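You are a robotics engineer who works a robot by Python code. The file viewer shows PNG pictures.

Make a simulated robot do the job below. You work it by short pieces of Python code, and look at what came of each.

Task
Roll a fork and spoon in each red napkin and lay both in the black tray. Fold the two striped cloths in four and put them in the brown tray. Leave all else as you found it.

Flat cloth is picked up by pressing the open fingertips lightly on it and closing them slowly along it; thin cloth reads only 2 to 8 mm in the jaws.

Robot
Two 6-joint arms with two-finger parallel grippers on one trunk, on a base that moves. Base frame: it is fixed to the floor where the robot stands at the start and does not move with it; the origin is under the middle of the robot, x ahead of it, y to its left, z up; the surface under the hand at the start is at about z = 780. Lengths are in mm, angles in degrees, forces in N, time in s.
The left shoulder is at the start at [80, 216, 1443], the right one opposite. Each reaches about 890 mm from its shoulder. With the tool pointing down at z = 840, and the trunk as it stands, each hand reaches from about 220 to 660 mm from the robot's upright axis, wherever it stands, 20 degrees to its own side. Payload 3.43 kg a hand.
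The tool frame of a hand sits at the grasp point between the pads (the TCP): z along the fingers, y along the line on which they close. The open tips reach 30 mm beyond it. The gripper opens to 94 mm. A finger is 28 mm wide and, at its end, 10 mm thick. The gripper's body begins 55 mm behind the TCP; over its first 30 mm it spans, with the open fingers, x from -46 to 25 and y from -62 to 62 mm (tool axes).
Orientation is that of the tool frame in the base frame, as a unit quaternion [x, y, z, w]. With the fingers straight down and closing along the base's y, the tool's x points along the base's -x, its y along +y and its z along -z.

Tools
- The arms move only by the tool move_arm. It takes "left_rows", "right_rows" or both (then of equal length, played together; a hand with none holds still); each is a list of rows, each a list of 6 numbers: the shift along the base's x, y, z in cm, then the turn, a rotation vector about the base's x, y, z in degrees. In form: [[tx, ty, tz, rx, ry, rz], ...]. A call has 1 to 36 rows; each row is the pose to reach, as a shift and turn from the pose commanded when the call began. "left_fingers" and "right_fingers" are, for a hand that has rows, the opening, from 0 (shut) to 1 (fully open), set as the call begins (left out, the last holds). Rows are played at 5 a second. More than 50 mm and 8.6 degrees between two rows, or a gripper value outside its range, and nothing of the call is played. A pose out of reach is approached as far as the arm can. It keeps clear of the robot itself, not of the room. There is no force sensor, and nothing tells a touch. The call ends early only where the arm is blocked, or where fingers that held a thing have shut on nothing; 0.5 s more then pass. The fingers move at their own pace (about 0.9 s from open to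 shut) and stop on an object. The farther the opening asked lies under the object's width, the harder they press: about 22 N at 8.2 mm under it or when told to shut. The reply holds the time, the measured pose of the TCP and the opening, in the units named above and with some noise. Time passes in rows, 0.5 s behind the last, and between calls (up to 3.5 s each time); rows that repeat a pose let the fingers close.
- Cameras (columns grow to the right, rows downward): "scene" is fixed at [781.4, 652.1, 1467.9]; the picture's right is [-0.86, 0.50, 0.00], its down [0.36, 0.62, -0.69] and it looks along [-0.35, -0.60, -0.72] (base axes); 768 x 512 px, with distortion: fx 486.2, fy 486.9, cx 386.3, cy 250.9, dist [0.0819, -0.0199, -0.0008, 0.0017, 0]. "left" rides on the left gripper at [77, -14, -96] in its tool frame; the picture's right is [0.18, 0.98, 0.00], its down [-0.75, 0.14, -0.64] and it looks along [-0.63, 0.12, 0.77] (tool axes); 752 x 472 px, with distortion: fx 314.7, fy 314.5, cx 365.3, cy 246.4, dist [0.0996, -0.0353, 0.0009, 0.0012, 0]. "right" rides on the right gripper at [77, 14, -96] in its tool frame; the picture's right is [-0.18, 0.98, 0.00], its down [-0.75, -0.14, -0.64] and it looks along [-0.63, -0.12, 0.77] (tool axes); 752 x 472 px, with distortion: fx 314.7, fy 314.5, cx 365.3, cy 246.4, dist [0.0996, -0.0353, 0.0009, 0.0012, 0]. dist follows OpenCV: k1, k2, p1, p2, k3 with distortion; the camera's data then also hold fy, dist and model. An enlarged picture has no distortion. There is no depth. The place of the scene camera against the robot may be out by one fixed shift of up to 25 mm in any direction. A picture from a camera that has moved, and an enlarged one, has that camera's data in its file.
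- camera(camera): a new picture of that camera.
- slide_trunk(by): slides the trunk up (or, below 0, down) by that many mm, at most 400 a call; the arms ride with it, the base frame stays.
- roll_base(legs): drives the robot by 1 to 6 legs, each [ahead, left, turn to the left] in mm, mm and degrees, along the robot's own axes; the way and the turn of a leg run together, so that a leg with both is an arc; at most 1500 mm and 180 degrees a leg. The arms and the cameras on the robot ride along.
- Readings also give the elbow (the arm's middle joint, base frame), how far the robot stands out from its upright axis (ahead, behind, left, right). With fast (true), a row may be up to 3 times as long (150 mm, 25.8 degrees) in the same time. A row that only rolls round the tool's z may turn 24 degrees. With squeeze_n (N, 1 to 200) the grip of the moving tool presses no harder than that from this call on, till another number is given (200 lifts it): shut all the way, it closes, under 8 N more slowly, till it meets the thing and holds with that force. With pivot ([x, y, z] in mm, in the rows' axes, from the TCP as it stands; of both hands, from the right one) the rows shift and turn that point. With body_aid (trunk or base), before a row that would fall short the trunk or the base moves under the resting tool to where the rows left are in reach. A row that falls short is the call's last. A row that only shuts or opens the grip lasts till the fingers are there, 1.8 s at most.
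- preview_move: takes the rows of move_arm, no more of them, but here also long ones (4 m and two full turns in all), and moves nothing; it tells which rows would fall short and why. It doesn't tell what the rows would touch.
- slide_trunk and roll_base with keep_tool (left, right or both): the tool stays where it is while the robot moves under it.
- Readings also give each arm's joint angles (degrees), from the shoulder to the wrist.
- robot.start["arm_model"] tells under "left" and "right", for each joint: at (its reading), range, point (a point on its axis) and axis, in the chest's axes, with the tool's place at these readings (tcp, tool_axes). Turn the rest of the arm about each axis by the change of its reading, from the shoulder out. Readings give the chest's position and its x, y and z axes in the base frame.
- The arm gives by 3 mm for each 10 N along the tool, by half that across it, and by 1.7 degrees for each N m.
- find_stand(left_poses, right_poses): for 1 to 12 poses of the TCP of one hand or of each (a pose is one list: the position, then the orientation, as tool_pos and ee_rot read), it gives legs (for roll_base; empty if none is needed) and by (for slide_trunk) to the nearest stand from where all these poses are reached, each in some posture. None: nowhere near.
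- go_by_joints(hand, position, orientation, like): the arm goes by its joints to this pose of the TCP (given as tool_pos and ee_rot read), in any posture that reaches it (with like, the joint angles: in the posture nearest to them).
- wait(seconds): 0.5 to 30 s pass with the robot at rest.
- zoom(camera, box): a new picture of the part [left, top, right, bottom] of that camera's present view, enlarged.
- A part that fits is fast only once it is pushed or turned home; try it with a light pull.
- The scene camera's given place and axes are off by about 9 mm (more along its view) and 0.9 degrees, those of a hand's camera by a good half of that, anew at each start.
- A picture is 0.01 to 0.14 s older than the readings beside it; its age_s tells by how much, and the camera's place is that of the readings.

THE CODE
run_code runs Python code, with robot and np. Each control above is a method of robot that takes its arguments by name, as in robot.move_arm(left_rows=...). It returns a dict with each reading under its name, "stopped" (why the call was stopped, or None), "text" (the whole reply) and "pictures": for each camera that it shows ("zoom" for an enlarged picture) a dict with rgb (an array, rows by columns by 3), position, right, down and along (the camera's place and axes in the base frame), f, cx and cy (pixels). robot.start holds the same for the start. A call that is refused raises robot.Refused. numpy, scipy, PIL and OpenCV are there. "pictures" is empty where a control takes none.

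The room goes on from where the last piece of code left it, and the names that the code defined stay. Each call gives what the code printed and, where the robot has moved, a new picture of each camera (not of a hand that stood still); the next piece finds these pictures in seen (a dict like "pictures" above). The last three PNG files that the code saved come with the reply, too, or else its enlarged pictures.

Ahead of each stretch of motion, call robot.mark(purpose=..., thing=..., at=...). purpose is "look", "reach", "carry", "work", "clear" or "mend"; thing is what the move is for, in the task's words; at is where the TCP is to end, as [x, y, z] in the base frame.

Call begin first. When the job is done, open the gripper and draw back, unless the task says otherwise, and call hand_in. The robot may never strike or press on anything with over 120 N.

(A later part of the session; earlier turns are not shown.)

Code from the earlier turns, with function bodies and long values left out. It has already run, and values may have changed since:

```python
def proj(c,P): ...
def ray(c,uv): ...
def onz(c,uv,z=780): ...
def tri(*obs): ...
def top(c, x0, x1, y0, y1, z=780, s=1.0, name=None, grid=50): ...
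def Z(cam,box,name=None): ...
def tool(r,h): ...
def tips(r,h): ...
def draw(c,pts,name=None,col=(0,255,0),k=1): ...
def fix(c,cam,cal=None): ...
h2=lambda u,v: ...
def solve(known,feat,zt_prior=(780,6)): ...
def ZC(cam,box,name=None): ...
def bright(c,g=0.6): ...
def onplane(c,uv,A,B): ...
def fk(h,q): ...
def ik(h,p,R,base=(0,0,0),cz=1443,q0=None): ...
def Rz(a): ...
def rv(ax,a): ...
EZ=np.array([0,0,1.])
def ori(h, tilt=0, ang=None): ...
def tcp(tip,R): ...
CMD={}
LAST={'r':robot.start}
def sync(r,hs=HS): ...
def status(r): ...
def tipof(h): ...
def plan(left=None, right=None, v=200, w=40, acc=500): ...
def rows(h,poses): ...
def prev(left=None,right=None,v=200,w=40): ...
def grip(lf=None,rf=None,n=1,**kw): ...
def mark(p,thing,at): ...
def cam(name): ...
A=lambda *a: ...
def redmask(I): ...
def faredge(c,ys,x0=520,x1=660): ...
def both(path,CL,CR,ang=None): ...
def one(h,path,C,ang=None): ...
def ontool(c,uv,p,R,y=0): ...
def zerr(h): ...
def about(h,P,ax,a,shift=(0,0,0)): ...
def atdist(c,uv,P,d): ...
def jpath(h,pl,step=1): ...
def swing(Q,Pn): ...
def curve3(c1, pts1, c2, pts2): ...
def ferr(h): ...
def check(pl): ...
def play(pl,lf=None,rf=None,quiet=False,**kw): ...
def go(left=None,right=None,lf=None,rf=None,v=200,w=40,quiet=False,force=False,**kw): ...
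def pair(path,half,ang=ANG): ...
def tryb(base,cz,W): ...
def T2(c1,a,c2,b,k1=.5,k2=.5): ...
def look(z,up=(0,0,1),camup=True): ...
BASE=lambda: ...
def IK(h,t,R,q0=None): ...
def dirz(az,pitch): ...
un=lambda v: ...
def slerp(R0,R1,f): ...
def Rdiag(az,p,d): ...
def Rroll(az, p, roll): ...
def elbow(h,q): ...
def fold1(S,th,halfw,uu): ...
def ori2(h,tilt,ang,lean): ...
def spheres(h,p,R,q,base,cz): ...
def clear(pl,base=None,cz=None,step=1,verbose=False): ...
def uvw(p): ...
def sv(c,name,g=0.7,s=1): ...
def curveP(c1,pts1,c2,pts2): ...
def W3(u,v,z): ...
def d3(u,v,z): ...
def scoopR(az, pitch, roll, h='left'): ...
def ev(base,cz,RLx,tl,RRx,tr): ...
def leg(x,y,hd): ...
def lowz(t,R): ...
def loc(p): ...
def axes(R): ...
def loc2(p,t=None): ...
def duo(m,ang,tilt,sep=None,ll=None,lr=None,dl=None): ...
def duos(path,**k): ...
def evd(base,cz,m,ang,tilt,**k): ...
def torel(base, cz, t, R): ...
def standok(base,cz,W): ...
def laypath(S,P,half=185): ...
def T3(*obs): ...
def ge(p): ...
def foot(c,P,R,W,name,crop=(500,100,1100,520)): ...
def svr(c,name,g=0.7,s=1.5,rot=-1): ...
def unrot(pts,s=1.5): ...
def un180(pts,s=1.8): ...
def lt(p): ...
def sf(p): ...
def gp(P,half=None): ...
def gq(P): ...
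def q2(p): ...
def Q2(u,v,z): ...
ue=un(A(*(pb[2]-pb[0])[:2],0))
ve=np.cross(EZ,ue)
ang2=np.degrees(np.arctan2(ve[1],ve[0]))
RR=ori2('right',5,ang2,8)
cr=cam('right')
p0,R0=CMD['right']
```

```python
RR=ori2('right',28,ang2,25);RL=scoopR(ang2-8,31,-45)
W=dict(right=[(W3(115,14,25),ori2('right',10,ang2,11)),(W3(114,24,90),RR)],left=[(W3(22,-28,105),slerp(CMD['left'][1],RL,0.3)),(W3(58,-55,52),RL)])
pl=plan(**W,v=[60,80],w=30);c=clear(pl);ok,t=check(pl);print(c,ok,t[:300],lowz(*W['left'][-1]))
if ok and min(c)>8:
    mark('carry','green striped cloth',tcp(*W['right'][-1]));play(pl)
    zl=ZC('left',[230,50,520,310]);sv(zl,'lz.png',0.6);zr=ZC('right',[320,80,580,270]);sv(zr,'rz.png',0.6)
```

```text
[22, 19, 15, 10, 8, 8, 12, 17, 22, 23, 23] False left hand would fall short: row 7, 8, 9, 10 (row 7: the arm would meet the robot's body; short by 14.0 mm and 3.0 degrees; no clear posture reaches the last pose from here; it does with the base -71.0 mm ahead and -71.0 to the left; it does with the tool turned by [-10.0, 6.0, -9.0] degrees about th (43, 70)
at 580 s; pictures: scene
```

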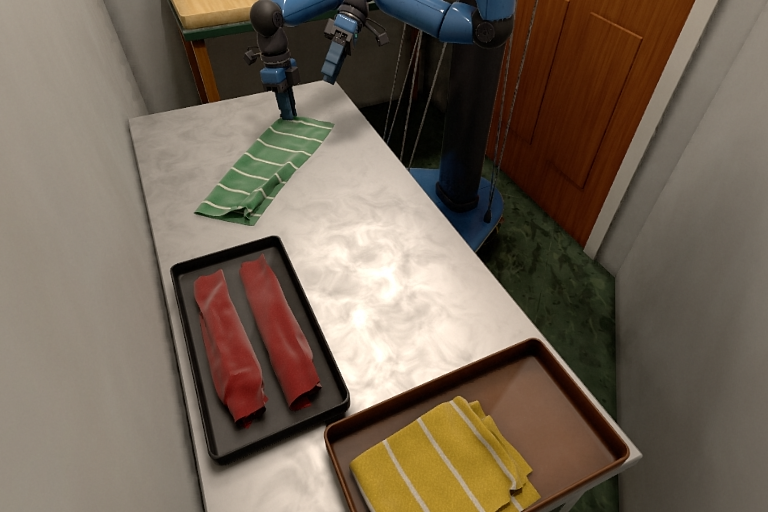

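```python
RL=scoopR(ang2-8,35,-40)
W=dict(right=[(W3(115,15,25),ori2('right',12,ang2,13)),(W3(114,38,90),RR)],left=[(W3(14,-16,112),slerp(CMD['left'][1],RL,0.1)),(W3(58,-35,58),RL)])
pl=plan(**W,v=[60,80],w=30);c=clear(pl);ok,t=check(pl);print(c,ok,t[:300],lowz(*W['left'][-1]),IK('left',*W['left'][-1]))
if ok and min(c)>8:
    mark('carry','green striped cloth',tcp(*W['right'][-1]));play(pl)
    zl=ZC('left',[230,30,520,290]);sv(zl,'lz.png',0.6);zr=ZC('right',[320,80,580,270]);sv(zr,'rz.png',0.6)
```

```text
[25, 29, 31, 32, 28, 23, 19, 18, 18, 18, 18] True every row is in reach (55, 90) (array([-58,  -4,   0,  93, -55, -93,  43]), 0.0)
t=582.6 stop=None base=[-47.0, -476.2, -4.0] cz=1378
 left tip=[ 363.9 -450.3  838.9] gap=50.1 err=[-0.6  1.  -0.1] 0.1deg q=[-58  -5   0  94 -55 -94  43]
 right tip=[ 455.9 -446.2  870.9] gap=9.2 err=[-0.3 -0.1 -0.1] 0.2deg q=[ -19   13    0   88   34  -88 -120]
at 583 s; pictures: scene, right, left, lz.png, rz.png
```

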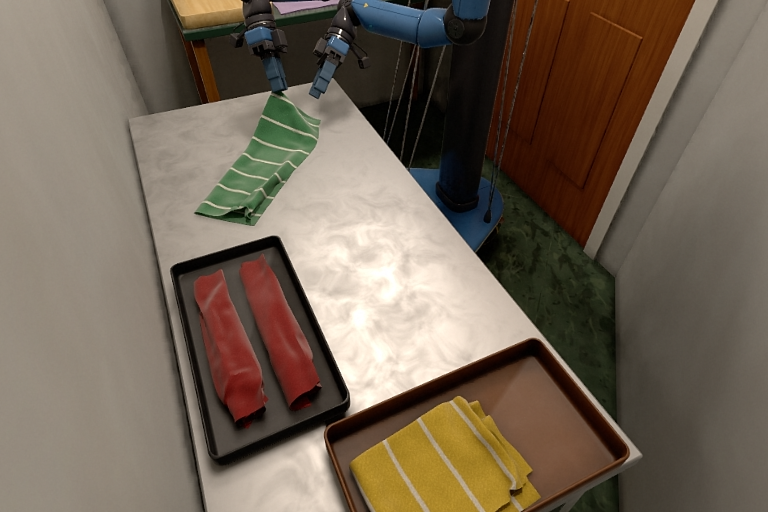

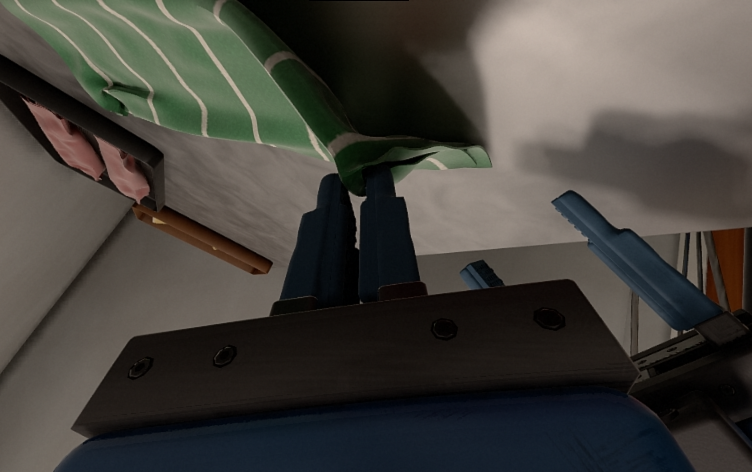

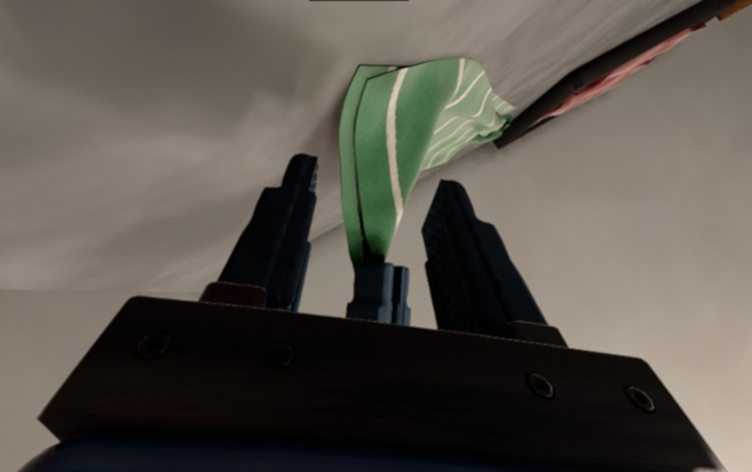

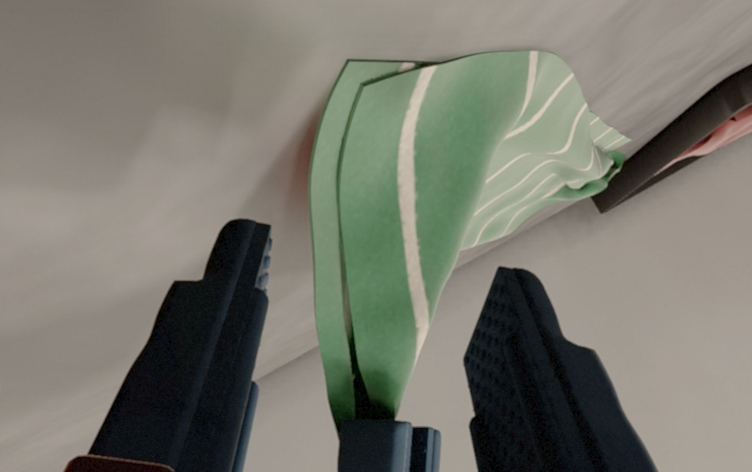

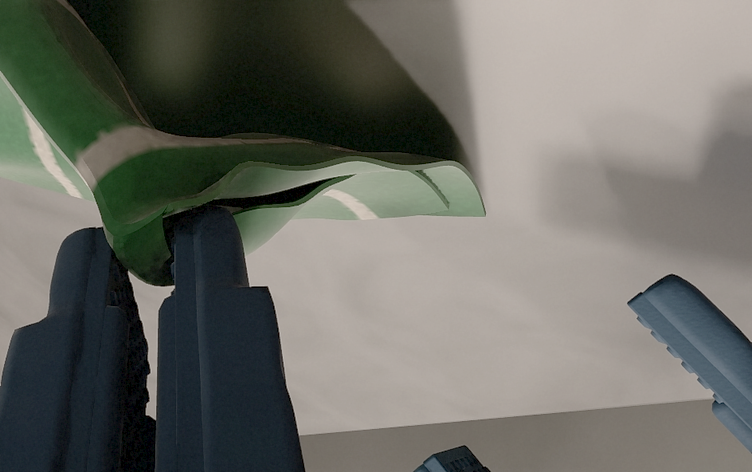

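```python
print('bottom')
BE=curveP(zl,[(347,60),(328,100),(313,150),(309,200),(313,270),(320,340),(333,415)],zr,[(485,215),(478,190),(460,166),(445,162),(400,165),(350,158),(300,168),(250,162),(225,178),(200,195)])
for p,e in BE: print(uvw(p),e)
print('top')
TE=curveP(zl,[(361,84),(347,130),(339,180),(341,240),(350,310),(362,380)],zr,[(450,209),(435,188),(418,172),(385,170),(345,178),(300,200),(240,210)])
for p,e in TE: print(uvw(p),e)
print(uvw(T2(zl,(347,60),zr,(485,215),1,1)),uvw(T2(zl,(361,84),zr,(450,209),1,1)),uvw(T2(zl,(430,66),zr,(368,218),1,1)))
```

```text
bottom
[40.5 -8.2 -1.9] 0.0
[52.9 -2.1 -1.2] 0.0
[64.7 -1.1  6.3] 0.6
[73.3 -4.2 17.2] 0.0
[90.9  6.8 30.9] 0.1
[109.6  17.5  49.2] 0.1
[130.4  29.7  74.3] 0.0
top
[44.9  5.6 -1.3] 0.0
[54.9  4.5  6.4] 0.4
[64.3  1.8 16.6] 0.0
[80.9 15.7 26.6] 0.1
[95.6 22.7 46. ] 0.0
[112.4  32.4  68.6] 0.2
[ 371.8 -420.9  780.3] 0.6
[ 380.9 -416.9  783.1] 0.7
[ 390.2 -391.6  782.7] 0.4
[39.8 -9.7 -0.7] [42.7 -0.2  2.1] [29.6 23.4  1.7]
at 583 s; pictures: none, as the robot has not moved
```

```python
RL=scoopR(ang2-4,33,-54)
W=dict(right=[(W3(112,36,133),RR)],left=[(W3(70,-38,62),RL)])
pl=plan(**W,v=60,w=30);c=clear(pl);ok,t=check(pl);print(c,ok,t[:300],lowz(*W['left'][-1]),IK('left',*W['left'][-1]))
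if ok and min(c)>8:
    mark('reach','green striped cloth',tcp(*W['left'][-1]));play(pl)
    zl=ZC('left',[230,30,520,290]);sv(zl,'lz.png',0.6);zr=ZC('right',[320,60,580,250]);sv(zr,'rz.png',0.6);zg=ZC('scene',[255,70,345,130]);sv(zg,'gz.png',0.7,1)
```

```text
[17, 16, 14, 12, 11, 10, 10, 10] True every row is in reach (61, 78) (array([-58,   0,   0,  88, -57, -97,  60]), 0.0)
t=584.5 stop=None base=[-47.0, -476.2, -4.0] cz=1378
 left tip=[ 369.8 -461.1  843.2] gap=50.1 err=[-0.1  1.   0.2] 0.4deg q=[-59   0   0  89 -57 -97  60]
 right tip=[ 453.4 -445.8  913.6] gap=9.2 err=[-0.   0.1 -0.4] 0.2deg q=[ -19   14    0   95   34  -94 -115]
at 585 s; pictures: scene, right, left, lz.png, rz.png, gz.png
```

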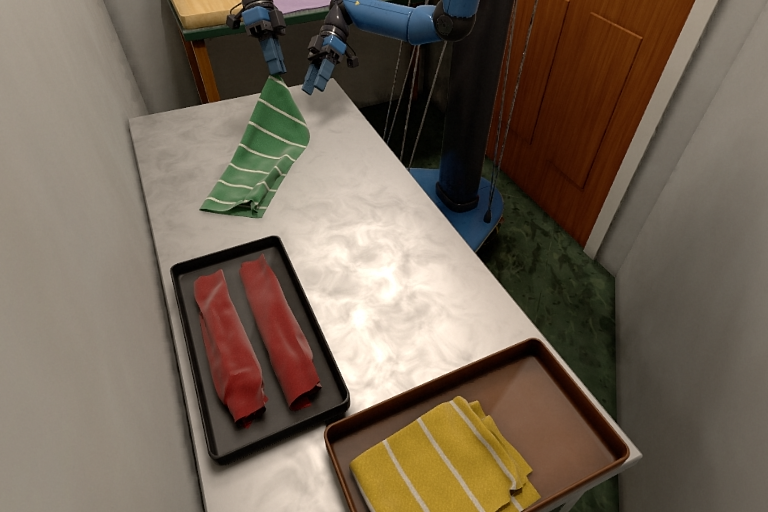

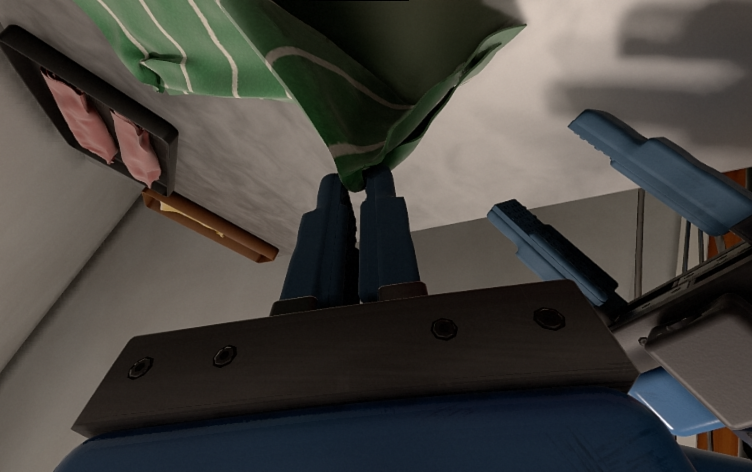

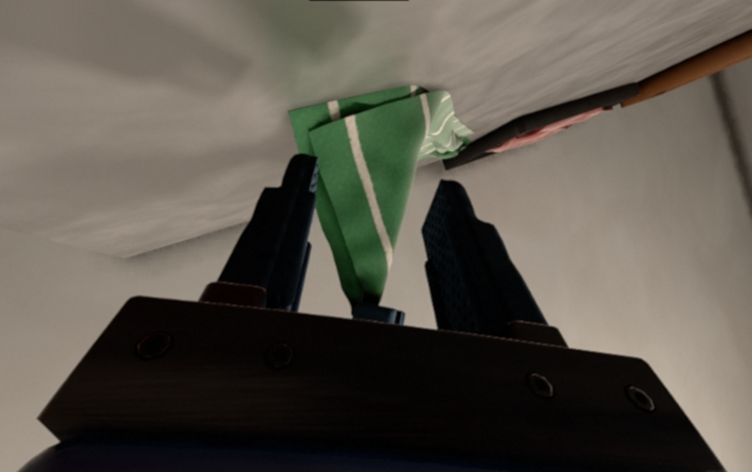

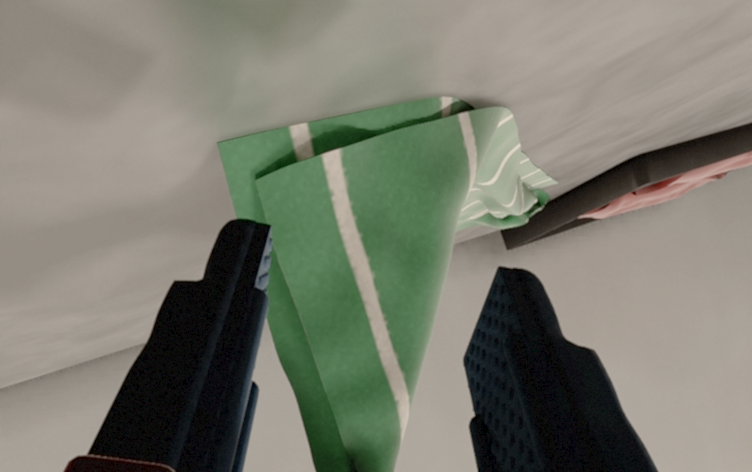

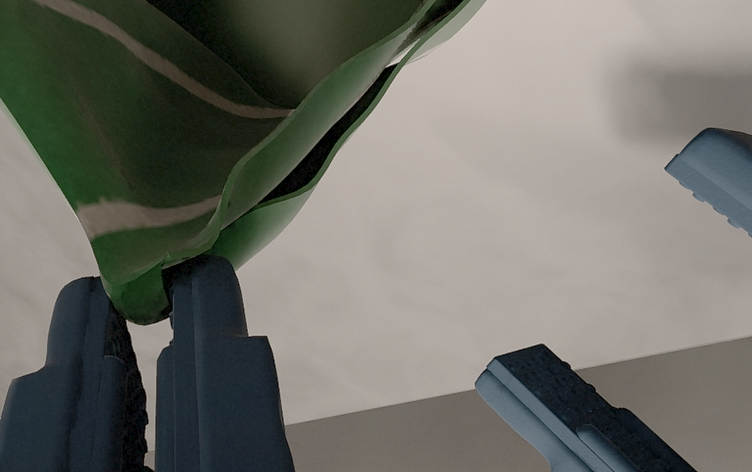

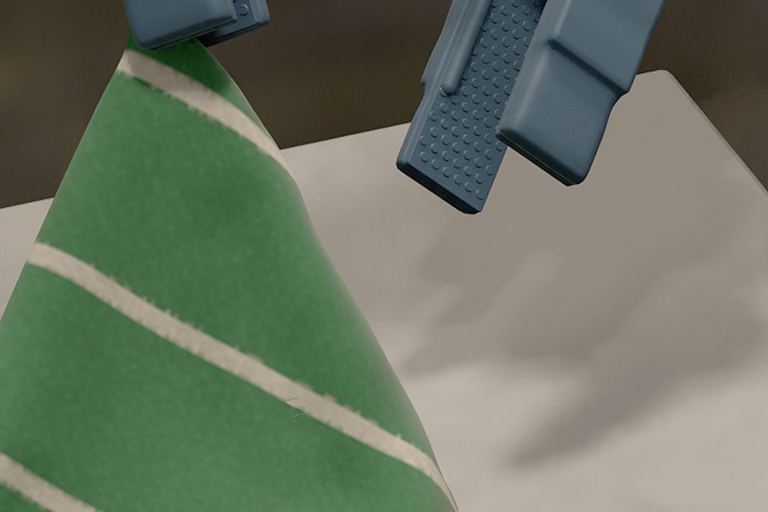

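```python
import inspect
cl=cam('left'); cr=cam('right'); cs=cam('scene')
from PIL import Image
Image.fromarray(cl['rgb']).save('l.png'); Image.fromarray(cr['rgb']).save('r.png'); Image.fromarray(cs['rgb']).save('s.png')
```

```text
at 585 s; pictures: l.png, r.png, s.png
```

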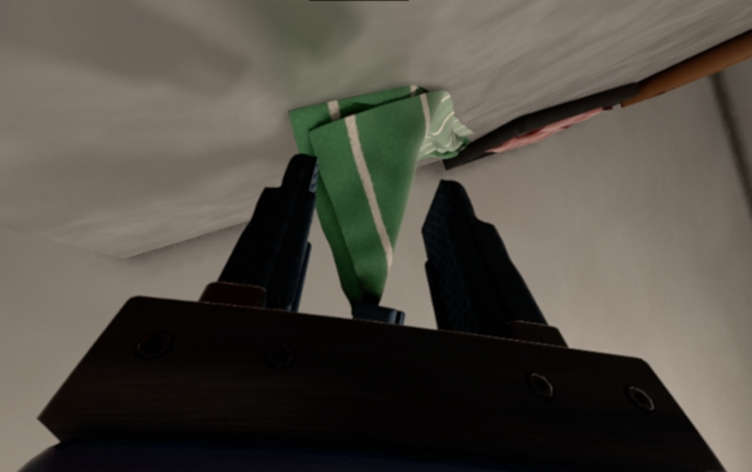

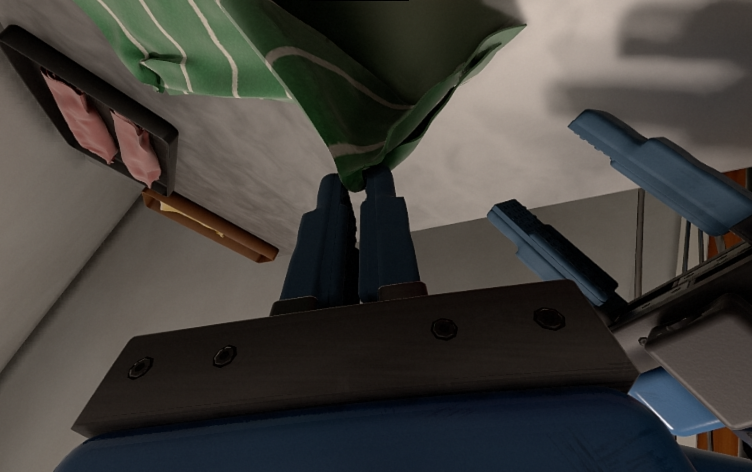

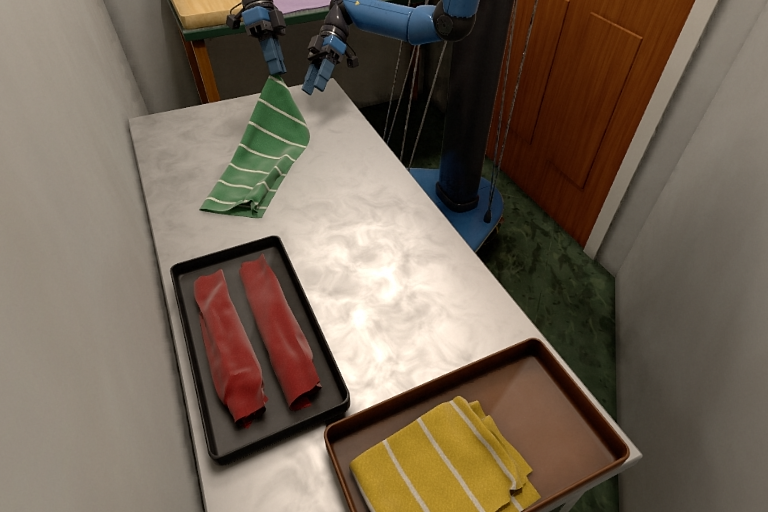

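```python
zl=ZC('left',[230,30,520,290]); zr=ZC('right',[330,0,600,200]); zs=ZC('scene',[180,40,380,230])
for n,z in (('l',zl),('r',zr),('s',zs)):
    print(z['rgb'].shape)
    Image.fromarray(z['rgb']).save(n+'.png')
status(LAST['r'])
```

```text
(472, 752, 3)
(472, 752, 3)
(512, 768, 3)
t=584.5 stop=None base=[-47.0, -476.2, -4.0] cz=1378
 left tip=[ 369.8 -461.1  843.2] gap=50.1 err=[-0.1  1.   0.2] 0.4deg q=[-59   0   0  89 -57 -97  60]
 right tip=[ 453.4 -445.8  913.6] gap=9.2 err=[-0.   0.1 -0.4] 0.2deg q=[ -19   14    0   95   34  -94 -115]
at 585 s; pictures: l.png, r.png, s.png
```

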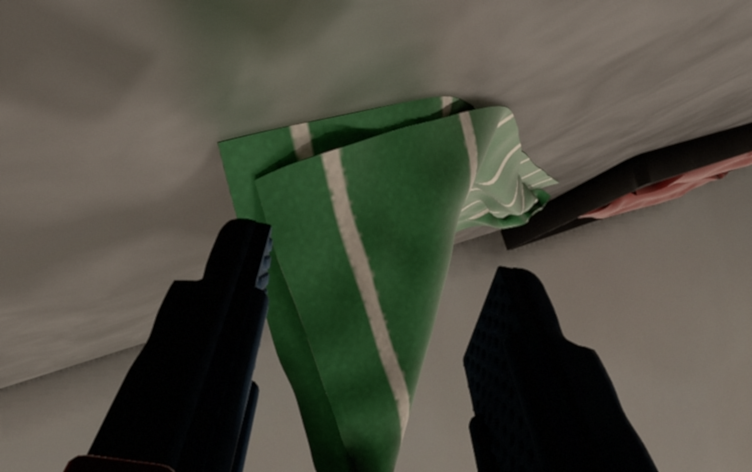

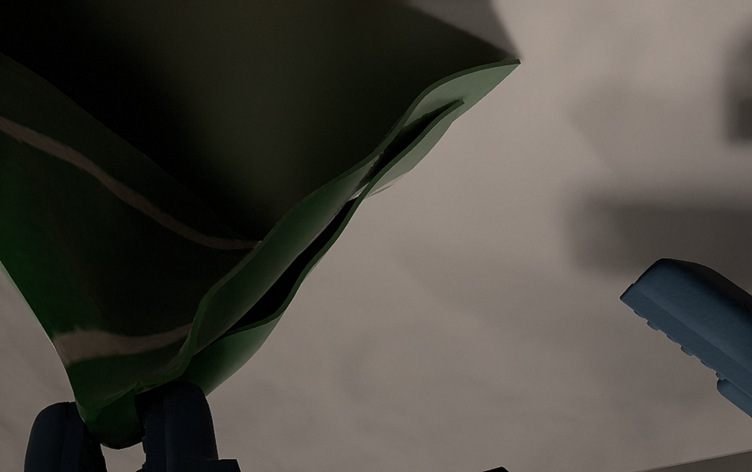

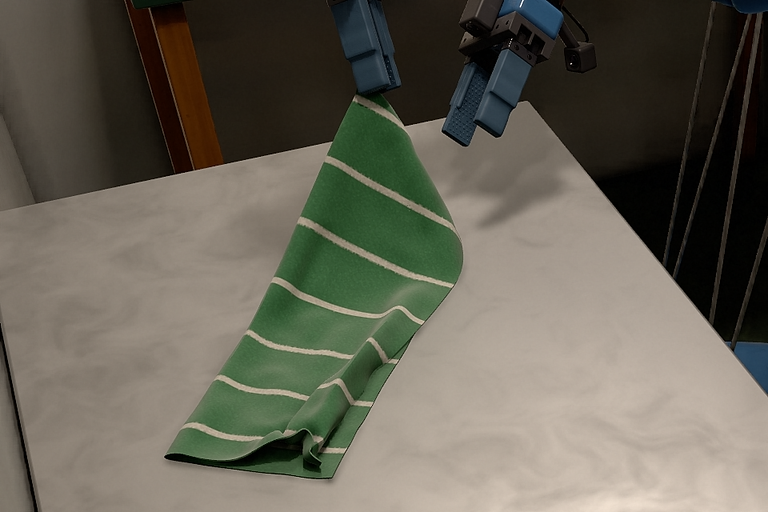

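```python
Cb=T3((zl,(218,142),1),(zr,(520,62),1)); print('bottom corner',uvw(Cb))
Ct=T3((zl,(256,178),1),(zr,(462,101),1)); print('top corner',uvw(Ct))
# bottom layer's end edge in left zoom
eb=[(225,175),(233,210),(272,335),(290,390),(308,450)]
ebr=[(520,62),(470,72),(430,88),(400,125),(372,158),(320,190),(280,215),(255,248),(205,292),(190,350),(140,388)]
for p,e in curveP(zl,eb,zr,ebr): print('b',p,uvw(p),e)
et=[(266,215),(285,275),(300,330),(320,385),(340,440)]
etr=[(462,101),(430,125),(385,170),(355,205),(310,265),(280,315),(225,333),(185,365)]
for p,e in curveP(zl,et,zr,etr): print('t',p,uvw(p),e)
for n,uv in (('stripe t',(333,152)),('stripe b',(298,125)),('s2 t',(463,113)),('s2 b',(447,98))):
    for zz in (781,795,805): 
        p=onz(zl,[uv],zz)[0];print(n,zz,uvw(p))
sv(zr,'r.png',0.55,1.6)
```

```text
[ 418.5 -467.6  780.3] [0.6 0.6]
bottom corner [105.7  -4.7  -0.7]
[ 424.1 -458.7  791.4] [0.4 0.4]
top corner [102.6   5.3  10.4]
b [ 423.3 -468.3  788.3] [109.3  -1.5   7.3] 0.1
b [ 429.4 -468.5  797.4] [113.4   3.   16.4] 0.1
b [ 444.2 -467.6  837.9] [122.4  14.8  56.9] 0.0
b [ 453.2 -466.6  858.2] [127.5  22.2  77.2] 0.1
b [ 460.5 -466.7  882.1] [132.4  27.7 101.1] 0.1
t [ 428.2 -459.   802. ] [105.5   8.2  21. ] 0.0
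t [ 434.3 -458.4  821.2] [109.   13.3  40.2] 0.0
t [ 439.3 -459.   839.8] [112.7  16.7  58.8] 0.1
t [ 443.2 -458.1  860.3] [114.6  20.2  79.3] 0.1
t [ 449.8 -456.7  882.1] [117.8  26.1 101.1] 0.1
stripe t 781 [87.5 49.   0. ]
stripe t 795 [76.5  5.3 14. ]
stripe t 805 [ 68.7 -25.9  24. ]
stripe b 781 [85.3 10.5  0. ]
stripe b 795 [ 74.8 -25.6  14. ]
stripe b 805 [ 67.3 -51.3  24. ]
s2 t 781 [39.9 79.9  0. ]
s2 t 795 [38.4 30.1 14. ]
s2 t 805 [37.3 -5.4 24. ]
s2 b 781 [42.6 54.1  0. ]
s2 b 795 [40.6  9.4 14. ]
s2 b 805 [ 39.1 -22.5  24. ]
at 585 s; pictures: r.png
```

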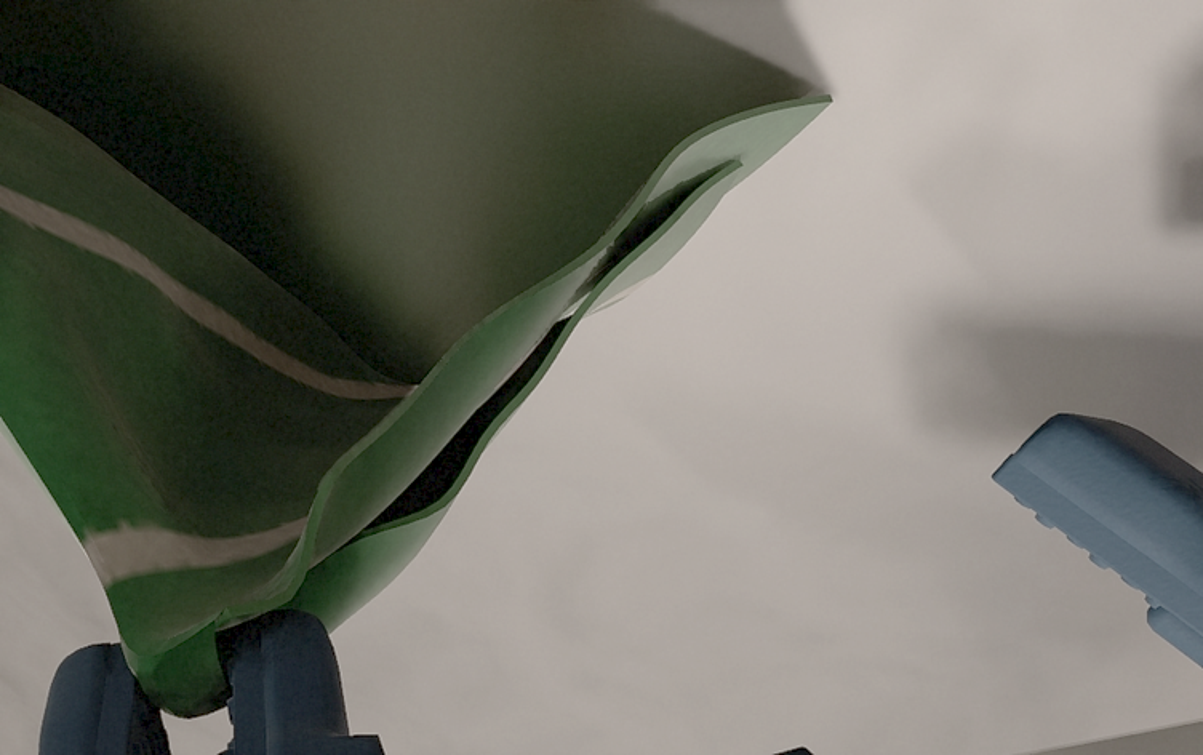

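```python
print('left cam',uvw(zl['position']),'right cam',uvw(zr['position']))
p=T3((zl,(333,152),1),(zr,(394,180),1));print('top stripe end',uvw(p))
for p,e in curveP(zl,[(240,137),(260,133),(298,125),(335,117),(370,110)],zr,[(520,62),(470,35),(405,0),(330,-40)]): print('b open',uvw(p),e)
for p,e in curveP(zl,[(275,171),(300,163),(333,152)],zr,[(462,101),(445,130),(415,170),(385,190),(365,200)]): print('t open',uvw(p),e)
for uv in [(457,240),(455,285),(423,322),(397,362),(372,404),(345,450),(332,478),(165,458),(183,426),(215,378),(246,333),(273,280)]:
    print(uv,uvw(onz(zs,[uv],783)[0]))
print(LAST['r']['text'][:1800])
for uv in [(185,35),(330,15),(205,100)]:
    print(uv,[onz(cs,[uv],z)[0].tolist() for z in (0,400,750)])
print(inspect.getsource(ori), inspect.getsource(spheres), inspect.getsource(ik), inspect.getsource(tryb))
```

```text
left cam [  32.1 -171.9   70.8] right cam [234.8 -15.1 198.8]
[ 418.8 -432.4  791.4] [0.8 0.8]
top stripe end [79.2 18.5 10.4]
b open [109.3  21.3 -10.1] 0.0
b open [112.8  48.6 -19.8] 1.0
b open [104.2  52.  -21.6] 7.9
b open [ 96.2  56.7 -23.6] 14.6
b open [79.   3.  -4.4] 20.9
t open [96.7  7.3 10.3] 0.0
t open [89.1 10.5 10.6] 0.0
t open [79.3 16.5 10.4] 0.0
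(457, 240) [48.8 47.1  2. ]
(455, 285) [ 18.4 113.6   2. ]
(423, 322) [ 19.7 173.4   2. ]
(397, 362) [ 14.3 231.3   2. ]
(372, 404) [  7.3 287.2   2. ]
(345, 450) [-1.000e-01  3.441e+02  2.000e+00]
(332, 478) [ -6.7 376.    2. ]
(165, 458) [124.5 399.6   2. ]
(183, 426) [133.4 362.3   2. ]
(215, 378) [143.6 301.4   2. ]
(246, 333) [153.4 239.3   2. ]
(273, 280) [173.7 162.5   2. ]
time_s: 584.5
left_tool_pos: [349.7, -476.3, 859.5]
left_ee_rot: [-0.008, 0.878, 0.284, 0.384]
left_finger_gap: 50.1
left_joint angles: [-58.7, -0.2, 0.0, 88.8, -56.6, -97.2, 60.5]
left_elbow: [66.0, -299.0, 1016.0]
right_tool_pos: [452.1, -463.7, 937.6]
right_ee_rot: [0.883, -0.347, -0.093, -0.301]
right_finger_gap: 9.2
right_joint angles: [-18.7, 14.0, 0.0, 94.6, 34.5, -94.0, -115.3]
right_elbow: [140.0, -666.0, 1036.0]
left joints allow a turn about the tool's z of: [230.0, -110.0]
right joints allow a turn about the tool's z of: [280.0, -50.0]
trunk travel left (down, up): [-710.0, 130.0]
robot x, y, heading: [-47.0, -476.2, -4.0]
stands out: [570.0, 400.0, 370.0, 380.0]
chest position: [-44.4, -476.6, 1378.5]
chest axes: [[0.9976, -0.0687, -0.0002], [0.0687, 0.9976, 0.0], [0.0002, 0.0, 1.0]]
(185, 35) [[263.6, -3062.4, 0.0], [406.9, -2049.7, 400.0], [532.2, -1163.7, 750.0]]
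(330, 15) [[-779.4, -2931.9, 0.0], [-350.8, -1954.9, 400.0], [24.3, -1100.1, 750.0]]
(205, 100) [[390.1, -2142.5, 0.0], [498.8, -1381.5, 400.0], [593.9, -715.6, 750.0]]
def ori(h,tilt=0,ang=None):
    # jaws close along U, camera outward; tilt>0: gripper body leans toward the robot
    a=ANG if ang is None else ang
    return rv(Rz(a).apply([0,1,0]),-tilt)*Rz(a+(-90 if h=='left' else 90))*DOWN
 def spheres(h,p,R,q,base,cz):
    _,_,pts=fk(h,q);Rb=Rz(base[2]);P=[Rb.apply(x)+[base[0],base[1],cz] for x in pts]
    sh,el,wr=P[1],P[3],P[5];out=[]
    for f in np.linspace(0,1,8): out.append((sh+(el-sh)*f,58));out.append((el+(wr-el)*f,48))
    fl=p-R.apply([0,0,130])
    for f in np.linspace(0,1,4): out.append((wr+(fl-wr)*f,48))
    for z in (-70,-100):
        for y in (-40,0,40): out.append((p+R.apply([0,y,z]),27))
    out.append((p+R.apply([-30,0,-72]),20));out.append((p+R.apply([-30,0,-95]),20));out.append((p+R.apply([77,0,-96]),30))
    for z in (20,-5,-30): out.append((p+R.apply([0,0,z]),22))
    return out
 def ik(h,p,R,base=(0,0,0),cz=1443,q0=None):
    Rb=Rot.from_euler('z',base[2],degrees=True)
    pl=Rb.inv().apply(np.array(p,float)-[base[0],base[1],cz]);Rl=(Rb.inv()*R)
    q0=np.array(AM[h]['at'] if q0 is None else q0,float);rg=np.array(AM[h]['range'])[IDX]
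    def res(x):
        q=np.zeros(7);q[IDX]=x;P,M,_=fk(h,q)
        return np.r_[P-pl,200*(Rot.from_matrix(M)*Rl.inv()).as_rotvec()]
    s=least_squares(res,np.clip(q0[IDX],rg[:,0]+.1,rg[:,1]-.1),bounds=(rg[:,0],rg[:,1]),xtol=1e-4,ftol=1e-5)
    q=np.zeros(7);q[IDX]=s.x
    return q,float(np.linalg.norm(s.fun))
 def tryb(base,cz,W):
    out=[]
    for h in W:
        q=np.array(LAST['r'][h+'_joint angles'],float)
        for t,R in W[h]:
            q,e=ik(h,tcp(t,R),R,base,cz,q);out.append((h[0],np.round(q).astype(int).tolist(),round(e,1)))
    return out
at 585 s; pictures: none, as the robot has not moved
```

```python
def D3(u,v,z): return u*ue+v*ve+z*EZ
nrm=un(D3(0.475,0.844,-0.25))
def bestroll(az,pitch,n):
    b=None
    for r in range(-120,-20,2):
        R=scoopR(az,pitch,r);c=abs(R.apply([0,1,0])@n)
        if b is None or c>b[0]: b=(c,r)
    return b[1],round(np.degrees(np.arccos(b[0])))
tr=tipof('right');RRn=CMD['right'][1]
G=W3(110,11,42)
for base in [(-47,-476,-4),(-60,-560,10),(-40,-620,18),(-10,-650,25)]:
  for az in (55,65,75):
    for pitch in (15,28):
        ro,an=bestroll(az,pitch,nrm);R=scoopR(az,pitch,ro)
        t=G+R.apply([0,0,24])
        e=ev(base,1378,R,t,RRn,tr)
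        print(base,az,pitch,ro,'ang',an,lowz(t,R),e)
```

```text
(-47, -476, -4) 55 15 -84 ang 48 (28, -6) (43, [-49, 27, 0, 33, -68, -97, 119], 0, [-19, 14, 0, 94, 35, -94, -115], 0, array([ 366., -138.]))
(-47, -476, -4) 55 28 -100 ang 47 (39, 23) (35, [-47, 19, 0, 55, -58, -96, 122], 0, [-19, 14, 0, 94, 35, -94, -115], 0, array([ 375., -122.]))
(-47, -476, -4) 65 15 -84 ang 38 (28, -6) (7, [-48, 38, 0, 12, -61, -98, 130], 8, [-19, 14, 0, 94, 35, -94, -115], 0, array([ 400., -155.]))
(-47, -476, -4) 65 28 -94 ang 39 (45, 22) (26, [-46, 26, 0, 44, -55, -100, 124], 0, [-19, 14, 0, 94, 35, -94, -115], 0, array([ 407., -137.]))
(-47, -476, -4) 75 15 -82 ang 29 (26, -5) (-2, [-46, 40, 0, 13, -55, -102, 129], 23, [-19, 14, 0, 94, 35, -94, -115], 0, array([ 436., -165.]))
(-47, -476, -4) 75 28 -88 ang 30 (47, 22) (0, [-44, 36, 0, 25, -49, -101, 129], 0, [-19, 14, 0, 94, 35, -94, -115], 0, array([ 440., -147.]))
(-60, -560, 10) 55 15 -84 ang 48 (28, -6) (57, [-51, 25, 0, 35, -74, -88, 114], 0, [-14, 12, 0, 97, 32, -90, -107], 0, array([ 349., -142.]))
(-60, -560, 10) 55 28 -100 ang 47 (39, 23) (35, [-49, 18, 0, 55, -62, -86, 116], 0, [-14, 12, 0, 97, 32, -90, -107], 0, array([ 362., -129.]))
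(-60, -560, 10) 65 15 -84 ang 38 (28, -6) (16, [-50, 38, 0, 12, -69, -90, 126], 7, [-14, 12, 0, 97, 32, -90, -107], 0, array([ 378., -167.]))
(-60, -560, 10) 65 28 -94 ang 39 (45, 22) (30, [-48, 26, 0, 43, -59, -91, 118], 0, [-14, 12, 0, 97, 32, -90, -107], 0, array([ 389., -151.]))
(-60, -560, 10) 75 15 -82 ang 29 (26, -5) (5, [-49, 40, 0, 12, -63, -94, 125], 24, [-14, 12, 0, 97, 32, -90, -107], 0, array([ 411., -186.]))
(-60, -560, 10) 75 28 -88 ang 30 (47, 22) (-1, [-47, 38, 0, 20, -55, -93, 125], 0, [-14, 12, 0, 97, 32, -90, -107], 0, array([ 419., -169.]))
(-40, -620, 18) 55 15 -84 ang 48 (28, -6) (57, [-52, 18, 0, 47, -77, -83, 108], 0, [-14, 9, 0, 102, 29, -87, -100], 0, array([ 325., -126.]))
(-40, -620, 18) 55 28 -100 ang 47 (39, 23) (35, [-50, 14, 0, 62, -63, -81, 111], 0, [-14, 9, 0, 102, 29, -87, -100], 0, array([ 340., -115.]))
(-40, -620, 18) 65 15 -84 ang 38 (28, -6) (42, [-52, 29, 0, 29, -73, -89, 118], 0, [-14, 9, 0, 102, 29, -87, -100], 0, array([ 350., -154.]))
(-40, -620, 18) 65 28 -94 ang 39 (45, 22) (30, [-50, 20, 0, 52, -61, -88, 112], 0, [-14, 9, 0, 102, 29, -87, -100], 0, array([ 363., -141.]))
(-40, -620, 18) 75 15 -82 ang 29 (26, -5) (12, [-51, 39, 0, 12, -67, -92, 124], 12, [-14, 9, 0, 102, 29, -87, -100], 0, array([ 380., -178.]))
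(-40, -620, 18) 75 28 -88 ang 30 (47, 22) (22, [-49, 29, 0, 39, -58, -93, 115], 0, [-14, 9, 0, 102, 29, -87, -100], 0, array([ 391., -162.]))
(-10, -650, 25) 55 15 -84 ang 48 (28, -6) (57, [-56, 14, 0, 53, -78, -81, 105], 0, [-13, 3, 0, 108, 26, -85, -95], 0, array([ 293., -125.]))
(-10, -650, 25) 55 28 -100 ang 47 (39, 23) (35, [-53, 11, 0, 67, -64, -78, 108], 0, [-13, 3, 0, 108, 26, -85, -95], 0, array([ 309., -115.]))
(-10, -650, 25) 65 15 -84 ang 38 (28, -6) (54, [-56, 23, 0, 39, -74, -88, 112], 0, [-13, 3, 0, 108, 26, -85, -95], 0, array([ 315., -156.]))
(-10, -650, 25) 65 28 -94 ang 39 (45, 22) (30, [-54, 17, 0, 58, -62, -86, 109], 0, [-13, 3, 0, 108, 26, -85, -95], 0, array([ 329., -144.]))
(-10, -650, 25) 75 15 -82 ang 29 (26, -5) (16, [-55, 38, 0, 12, -69, -91, 124], 3, [-13, 3, 0, 108, 26, -85, -95], 0, array([ 341., -183.]))
(-10, -650, 25) 75 28 -88 ang 30 (47, 22) (28, [-53, 24, 0, 47, -59, -92, 111], 0, [-13, 3, 0, 108, 26, -85, -95], 0, array([ 353., -169.]))
at 585 s; pictures: none, as the robot has not moved
```

```python
RL=scoopR(66,25,-88);RRn=CMD['right'][1]
tr1=W3(80,42,167);tl_fin=W3(56,34,58);tl1=tl_fin-RL.apply([0,0,75])
print(uvw(tl1),lowz(tl1,RL),lowz(tl_fin,RL))
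pl=plan(left=[(tl1,RL)],right=[(tr1,RRn)],v=90,w=30)
print(check(pl)[1][:300]);print(clear(pl,verbose=True))
print(ev(BASE(),1378,RL,tl_fin,RRn,tr1))
for az in (70,75): 
    R=scoopR(az,25,-86);print(az,ev(BASE(),1378,R,tl_fin,RRn,tr1),ev(BASE(),1378,R,tl_fin-R.apply([0,0,75]),RRn,tr1))
print([lowz(p+R.apply([0,0,30]),R) for p,R in pl['left']])
```

```text
[ 85.1 -27.4  89.7] (101, 73) (69, 42)
left hand would fall short: row 3, 4, 5, 6, 7, 8, 9, 10, 11, 12 (row 3: the arm would meet the robot's body; short by 4.0 mm and 6.0 degrees; the last pose is in reach with the trunk moved by 50.0 mm; with body_aid the robot looks for a place from which the rows are in reach)
0 9 [0, 0] [-58   0   0  88 -57 -97  61] [ -19   14    0   94   35  -94 -115]
1 7 [0, 0] [-58   2   0  86 -57 -99  65] [ -19   14    0   95   35  -94 -115]
2 4 [0, 0] [ -58    4    0   84  -58 -101   70] [ -19   14    0   95   34  -94 -114]
3 2 [0, 0] [ -58    6    0   81  -59 -103   75] [ -20   14    0   96   34  -95 -114]
4 2 [0, 0] [ -58    8    0   78  -60 -105   80] [ -20   14    0   96   34  -95 -113]
5 4 [0, 0] [ -57   10    0   75  -60 -107   86] [ -21   14    0   97   34  -95 -112]
6 0 [0, 0] [ -56   12    0   72  -60 -109   91] [ -21   14    0   98   34  -96 -111]
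7 -1 [0, 0] [ -56   14    0   69  -59 -111   96] [ -22   14    0   98   34  -96 -111]
8 -1 [0, 0] [ -55   16    0   66  -59 -113  102] [ -22   15    0   99   34  -96 -110]
9 -5 [0, 0] [ -54   19    0   64  -58 -114  107] [ -22   15    0  100   34  -97 -109]
10 -6 [1, 0] [ -53   20    0   62  -57 -115  110] [ -23   15    0  100   34  -97 -109]
11 -6 [3, 0] [ -53   20    0   62  -57 -115  111] [ -23   15    0  100   34  -97 -109]
11 -6 [3, 0] [ -53   20    0   62  -57 -115  111] [ -23   15    0  100   34  -97 -109]
[9, 7, 4, 2, 2, 4, 0, -1, -1, -5, -6, -6, -6]
(43, [-46, 15, 0, 63, -59, -108, 110], 0, [-23, 15, 0, 100, 34, -97, -109], 0, array([ 379., -109.]))
70 (39, [-45, 18, 0, 59, -57, -109, 111], 0, [-23, 15, 0, 100, 34, -97, -109], 0, array([ 394., -114.])) (-7, [-52, 23, 0, 56, -56, -115, 113], 8, [-23, 15, 0, 100, 34, -97, -109], 0, array([ 375., -180.]))
75 (37, [-44, 21, 0, 54, -55, -112, 115], 0, [-23, 15, 0, 100, 34, -97, -109], 0, array([ 413., -119.])) (-18, [-50, 29, 0, 45, -52, -115, 119], 12, [-23, 15, 0, 100, 34, -97, -109], 0, array([ 400., -186.]))
[(61, 78), (62, 76), (65, 73), (68, 71), (71, 69), (75, 68), (80, 68), (85, 68), (90, 70), (96, 71), (100, 73), (101, 73)]
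at 585 s; pictures: scene
```

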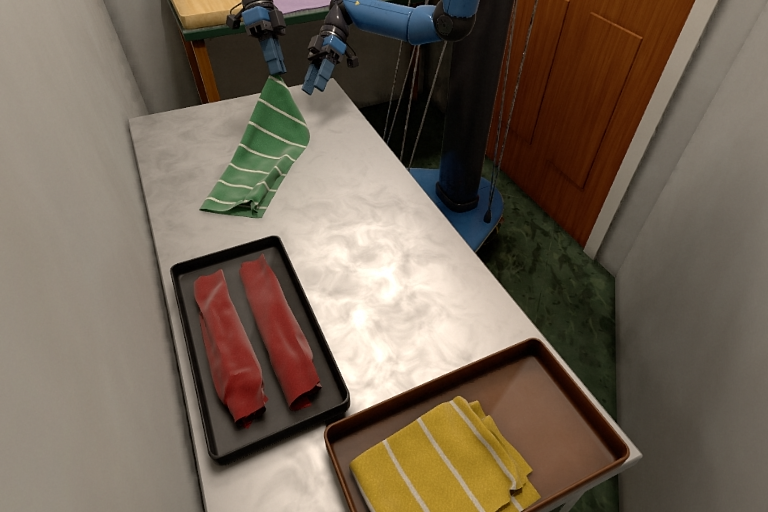

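```python
for cz in (1378,1420):
  for tl_,ln in ((28,25),(20,32),(15,35)):
    R2=ori2('right',tl_,ang2,ln)
    for az in (58,66):
        R=scoopR(az,25,-88)
        print(cz,tl_,ln,az,[ev(BASE(),cz,R,tl_fin-R.apply([0,0,b]),R2,tr1)[0] for b in (0,30,50,70)],ev(BASE(),cz,R,tl_fin-R.apply([0,0,50]),R2,tr1)[1:5])
for az in (58,66):
  for b in (45,55):
    R=scoopR(az,25,-88);R2=ori2('right',22,ang2,30)
    pl=plan(left=[(tl_fin-R.apply([0,0,b]),R)],right=[(tr1,R2)],v=90,w=30)
    print(az,b,uvw(tl_fin-R.apply([0,0,b])),check(pl)[1][:200],clear(pl))
```

```text
1378 28 25 58 [47, 28, 14, 0] ([-53, 12, 0, 71, -61, -110, 105], 0, [-23, 15, 0, 100, 34, -97, -109], 0)
1378 28 25 66 [43, 22, 9, -3] ([-51, 18, 0, 63, -58, -113, 111], 0, [-23, 15, 0, 100, 34, -97, -109], 0)
1378 20 32 58 [49, 28, 16, 2] ([-53, 12, 0, 71, -61, -110, 105], 0, [-21, 21, 0, 91, 38, -104, -107], 0)
1378 20 32 66 [46, 24, 10, -3] ([-51, 18, 0, 63, -58, -113, 111], 0, [-21, 21, 0, 91, 38, -104, -107], 0)
1378 15 35 58 [51, 32, 18, 4] ([-53, 12, 0, 71, -61, -110, 105], 0, [-21, 24, 0, 86, 40, -107, -105], 0)
1378 15 35 66 [46, 27, 15, 1] ([-51, 18, 0, 63, -58, -113, 111], 0, [-21, 24, 0, 86, 40, -107, -105], 0)
1420 28 25 58 [50, 42, 31, 17] ([-53, 15, 0, 60, -58, -105, 113], 0, [-23, 13, 0, 95, 33, -91, -113], 0)
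1420 28 25 66 [45, 28, 15, 3] ([-51, 22, 0, 49, -55, -108, 120], 0, [-23, 13, 0, 95, 33, -91, -113], 0)
1420 20 32 58 [52, 47, 35, 25] ([-53, 15, 0, 60, -58, -105, 113], 0, [-21, 19, 0, 86, 37, -99, -111], 0)
1420 20 32 66 [48, 34, 20, 8] ([-51, 22, 0, 49, -55, -108, 120], 0, [-21, 19, 0, 86, 37, -99, -111], 0)
1420 15 35 58 [52, 52, 41, 28] ([-53, 15, 0, 60, -58, -105, 113], 0, [-21, 23, 0, 80, 39, -102, -110], 0)
1420 15 35 66 [49, 36, 24, 13] ([-51, 22, 0, 49, -55, -108, 120], 0, [-21, 23, 0, 80, 39, -102, -110], 0)
58 45 [68.1 -4.9 77. ] left hand would fall short: row 3, 4, 5, 6, 7, 8, 9, 10, 11 (row 3: the arm would meet the robot's body; short by 2.0 mm and 3.0 degrees; another posture of the arm reaches the last pose; with body_ai [10, 10, 10, 11, 13, 14, 17, 19, 18, 17, 17, 17]
58 55 [ 70.8 -13.6  81.2] left hand would fall short: row 3, 4, 5, 6, 7, 8, 9, 10, 11 (row 3: the arm would meet the robot's body; short by 2.0 mm and 4.0 degrees; the last pose is in reach with the trunk moved by 50.0 mm; wit [10, 9, 9, 9, 10, 11, 13, 14, 12, 11, 11, 11]
66 45 [73.4 -2.9 77. ] left hand would fall short: row 3, 4, 5, 6, 7, 8, 9, 10, 11, 12 (row 3: the arm would meet the robot's body; short by 3.0 mm and 5.0 degrees; another posture of the arm reaches the last pose; with bod [10, 9, 9, 9, 11, 14, 15, 14, 14, 15, 13, 13, 13]
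66 55 [ 77.3 -11.1  81.2] left hand would fall short: row 3, 4, 5, 6, 7, 8, 9, 10, 11, 12 (row 3: the arm would meet the robot's body; short by 3.0 mm and 6.0 degrees; the last pose is in reach with the trunk moved by 50.0 mm; [10, 8, 7, 7, 9, 11, 11, 9, 9, 9, 7, 6, 6]
at 585 s; pictures: scene
```

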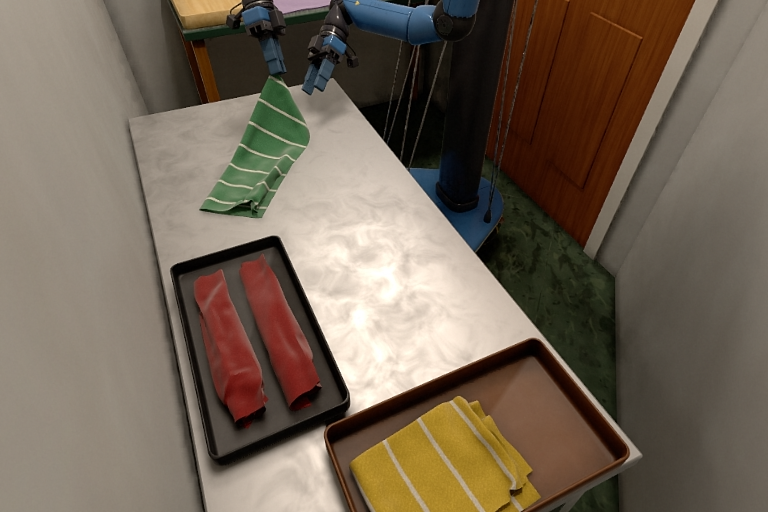

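```python
B=BASE()
for dz in (36,50):
  for az,b in ((58,50),(64,48)):
    R=scoopR(az,25,-88);R2=ori2('right',20,ang2,32)
    a1=torel(B,1378.5+dz,tl_fin-R.apply([0,0,b]),R);a2=torel(B,1378.5+dz,tl_fin,R);r1=torel(B,1378.5+dz,tr1,R2)
    Rm=slerp(CMD['left'][1],R,0.3)
    am=(tipof('left')+(a1[0]-tipof('left'))*0.6,Rm)
    pl=plan(left=[am,a1,a2],right=[((tipof('right')+r1[0])/2,slerp(CMD['right'][1],R2,.6)),r1,r1],v=90,w=30)
    print(dz,az,b,check(pl)[1][:260],clear(pl))
```

```text
36 58 50 left hand would fall short: row 3, 4, 5, 6, 7, 8, 9, 10, 11, 12 (row 3: the arm would meet the robot's body; short by 5.0 mm and 3.0 degrees; another posture of the arm reaches the last pose; with body_aid the robot looks for a place from which the rows are in [11, 16, 22, 26, 29, 32, 33, 32, 31, 35, 45, 56, 53, 52, 52]
36 64 48 left hand would fall short: row 3, 4, 5, 6, 7, 8, 9, 10, 11, 12, 13, 14, 15 (row 3: the arm would meet the robot's body; short by 7.0 mm and 5.0 degrees; another posture of the arm reaches the last pose; with body_aid the robot looks for a place from which the [11, 14, 20, 25, 28, 31, 30, 28, 28, 25, 25, 36, 47, 51, 49, 49]
50 58 50 left hand would fall short: row 3, 4, 5, 6, 7, 8, 9, 10, 11, 12, 13 (row 3: the arm would meet the robot's body; short by 8.0 mm and 4.0 degrees; another posture of the arm reaches the last pose; with body_aid the robot looks for a place from which the rows ar [12, 18, 26, 32, 36, 39, 38, 37, 37, 39, 49, 59, 53, 52, 52]
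50 64 48 left hand would fall short: row 3, 4, 5, 6, 7, 8, 9, 10, 11, 12, 13, 14, 15 (row 3: the arm would meet the robot's body; short by 10.0 mm and 5.0 degrees; another posture of the arm reaches the last pose; with body_aid the robot looks for a place from which th [12, 16, 24, 30, 35, 36, 35, 34, 31, 27, 28, 39, 49, 51, 49, 49]
at 585 s; pictures: scene
```

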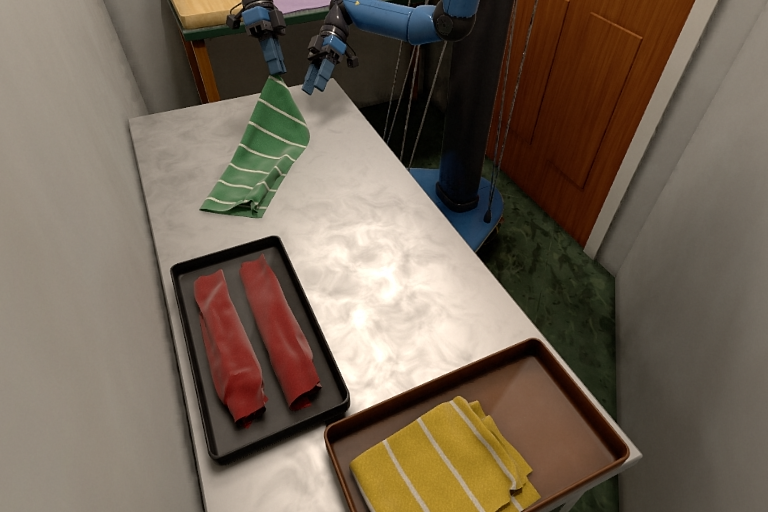

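```python
def tryrel(base,cz,WL,WR):
    # first bring the hands to where they'd be against the robot after a keep_tool move, then the path
    L=[torel(base,cz,tipof('left'),CMD['left'][1])]+[torel(base,cz,*w) for w in WL]
    Rr=[torel(base,cz,tipof('right'),CMD['right'][1])]+[torel(base,cz,*w) for w in WR]
    pl=plan(left=L,right=Rr,v=150,w=40)
    return check(pl)[1][:150],clear(pl,step=2)
R=scoopR(66,25,-88);R2=ori2('right',22,ang2,30)
WL=[(tl_fin-R.apply([0,0,55]),R),(tl_fin,R)];WR=[(tr1,R2),(tr1,R2)]
for base in [(-80,-520,-4),(-70,-560,-4),(-90,-560,4),(-100,-580,10),(-110,-520,0)]:
    print(base,tryrel(base,1378.5,WL,WR));print('   ',ev(base,1378.5,R,WL[0][0],R2,tr1))
```

```text
(-80, -520, -4) ('every row is in reach', [12, 29, 26, 27, 26, 28, 51, 48])
    (25, [-45, 16, 0, 66, -60, -109, 106], 0, [-25, 26, 0, 82, 36, -97, -107], 0, array([ 392., -110.]))
(-70, -560, -4) ('every row is in reach', [12, 30, 41, 34, 34, 33, 52, 48, 48])
    (34, [-42, 9, 0, 75, -62, -107, 103], 0, [-30, 27, 0, 81, 35, -94, -104], 0, array([379., -71.]))
(-90, -560, 4) ('every row is in reach', [12, 33, 34, 30, 28, 28, 51, 48])
    (25, [-46, 17, 0, 64, -62, -103, 104], 0, [-21, 25, 0, 84, 35, -96, -104], 0, array([ 385., -124.]))
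(-100, -580, 10) ('every row is in reach', [11, 24, 39, 32, 29, 22, 42, 48, 48])
    (21, [-48, 21, 0, 59, -63, -99, 103], 0, [-17, 24, 0, 86, 34, -95, -102], 0, array([ 384., -146.]))
(-110, -520, 0) ('every row is in reach', [11, 23, 31, 32, 28, 22, 51, 48])
    (20, [-45, 23, 0, 56, -60, -104, 108], 0, [-20, 28, 0, 79, 36, -97, -109], 0, array([ 413., -137.]))
at 585 s; pictures: scene
```

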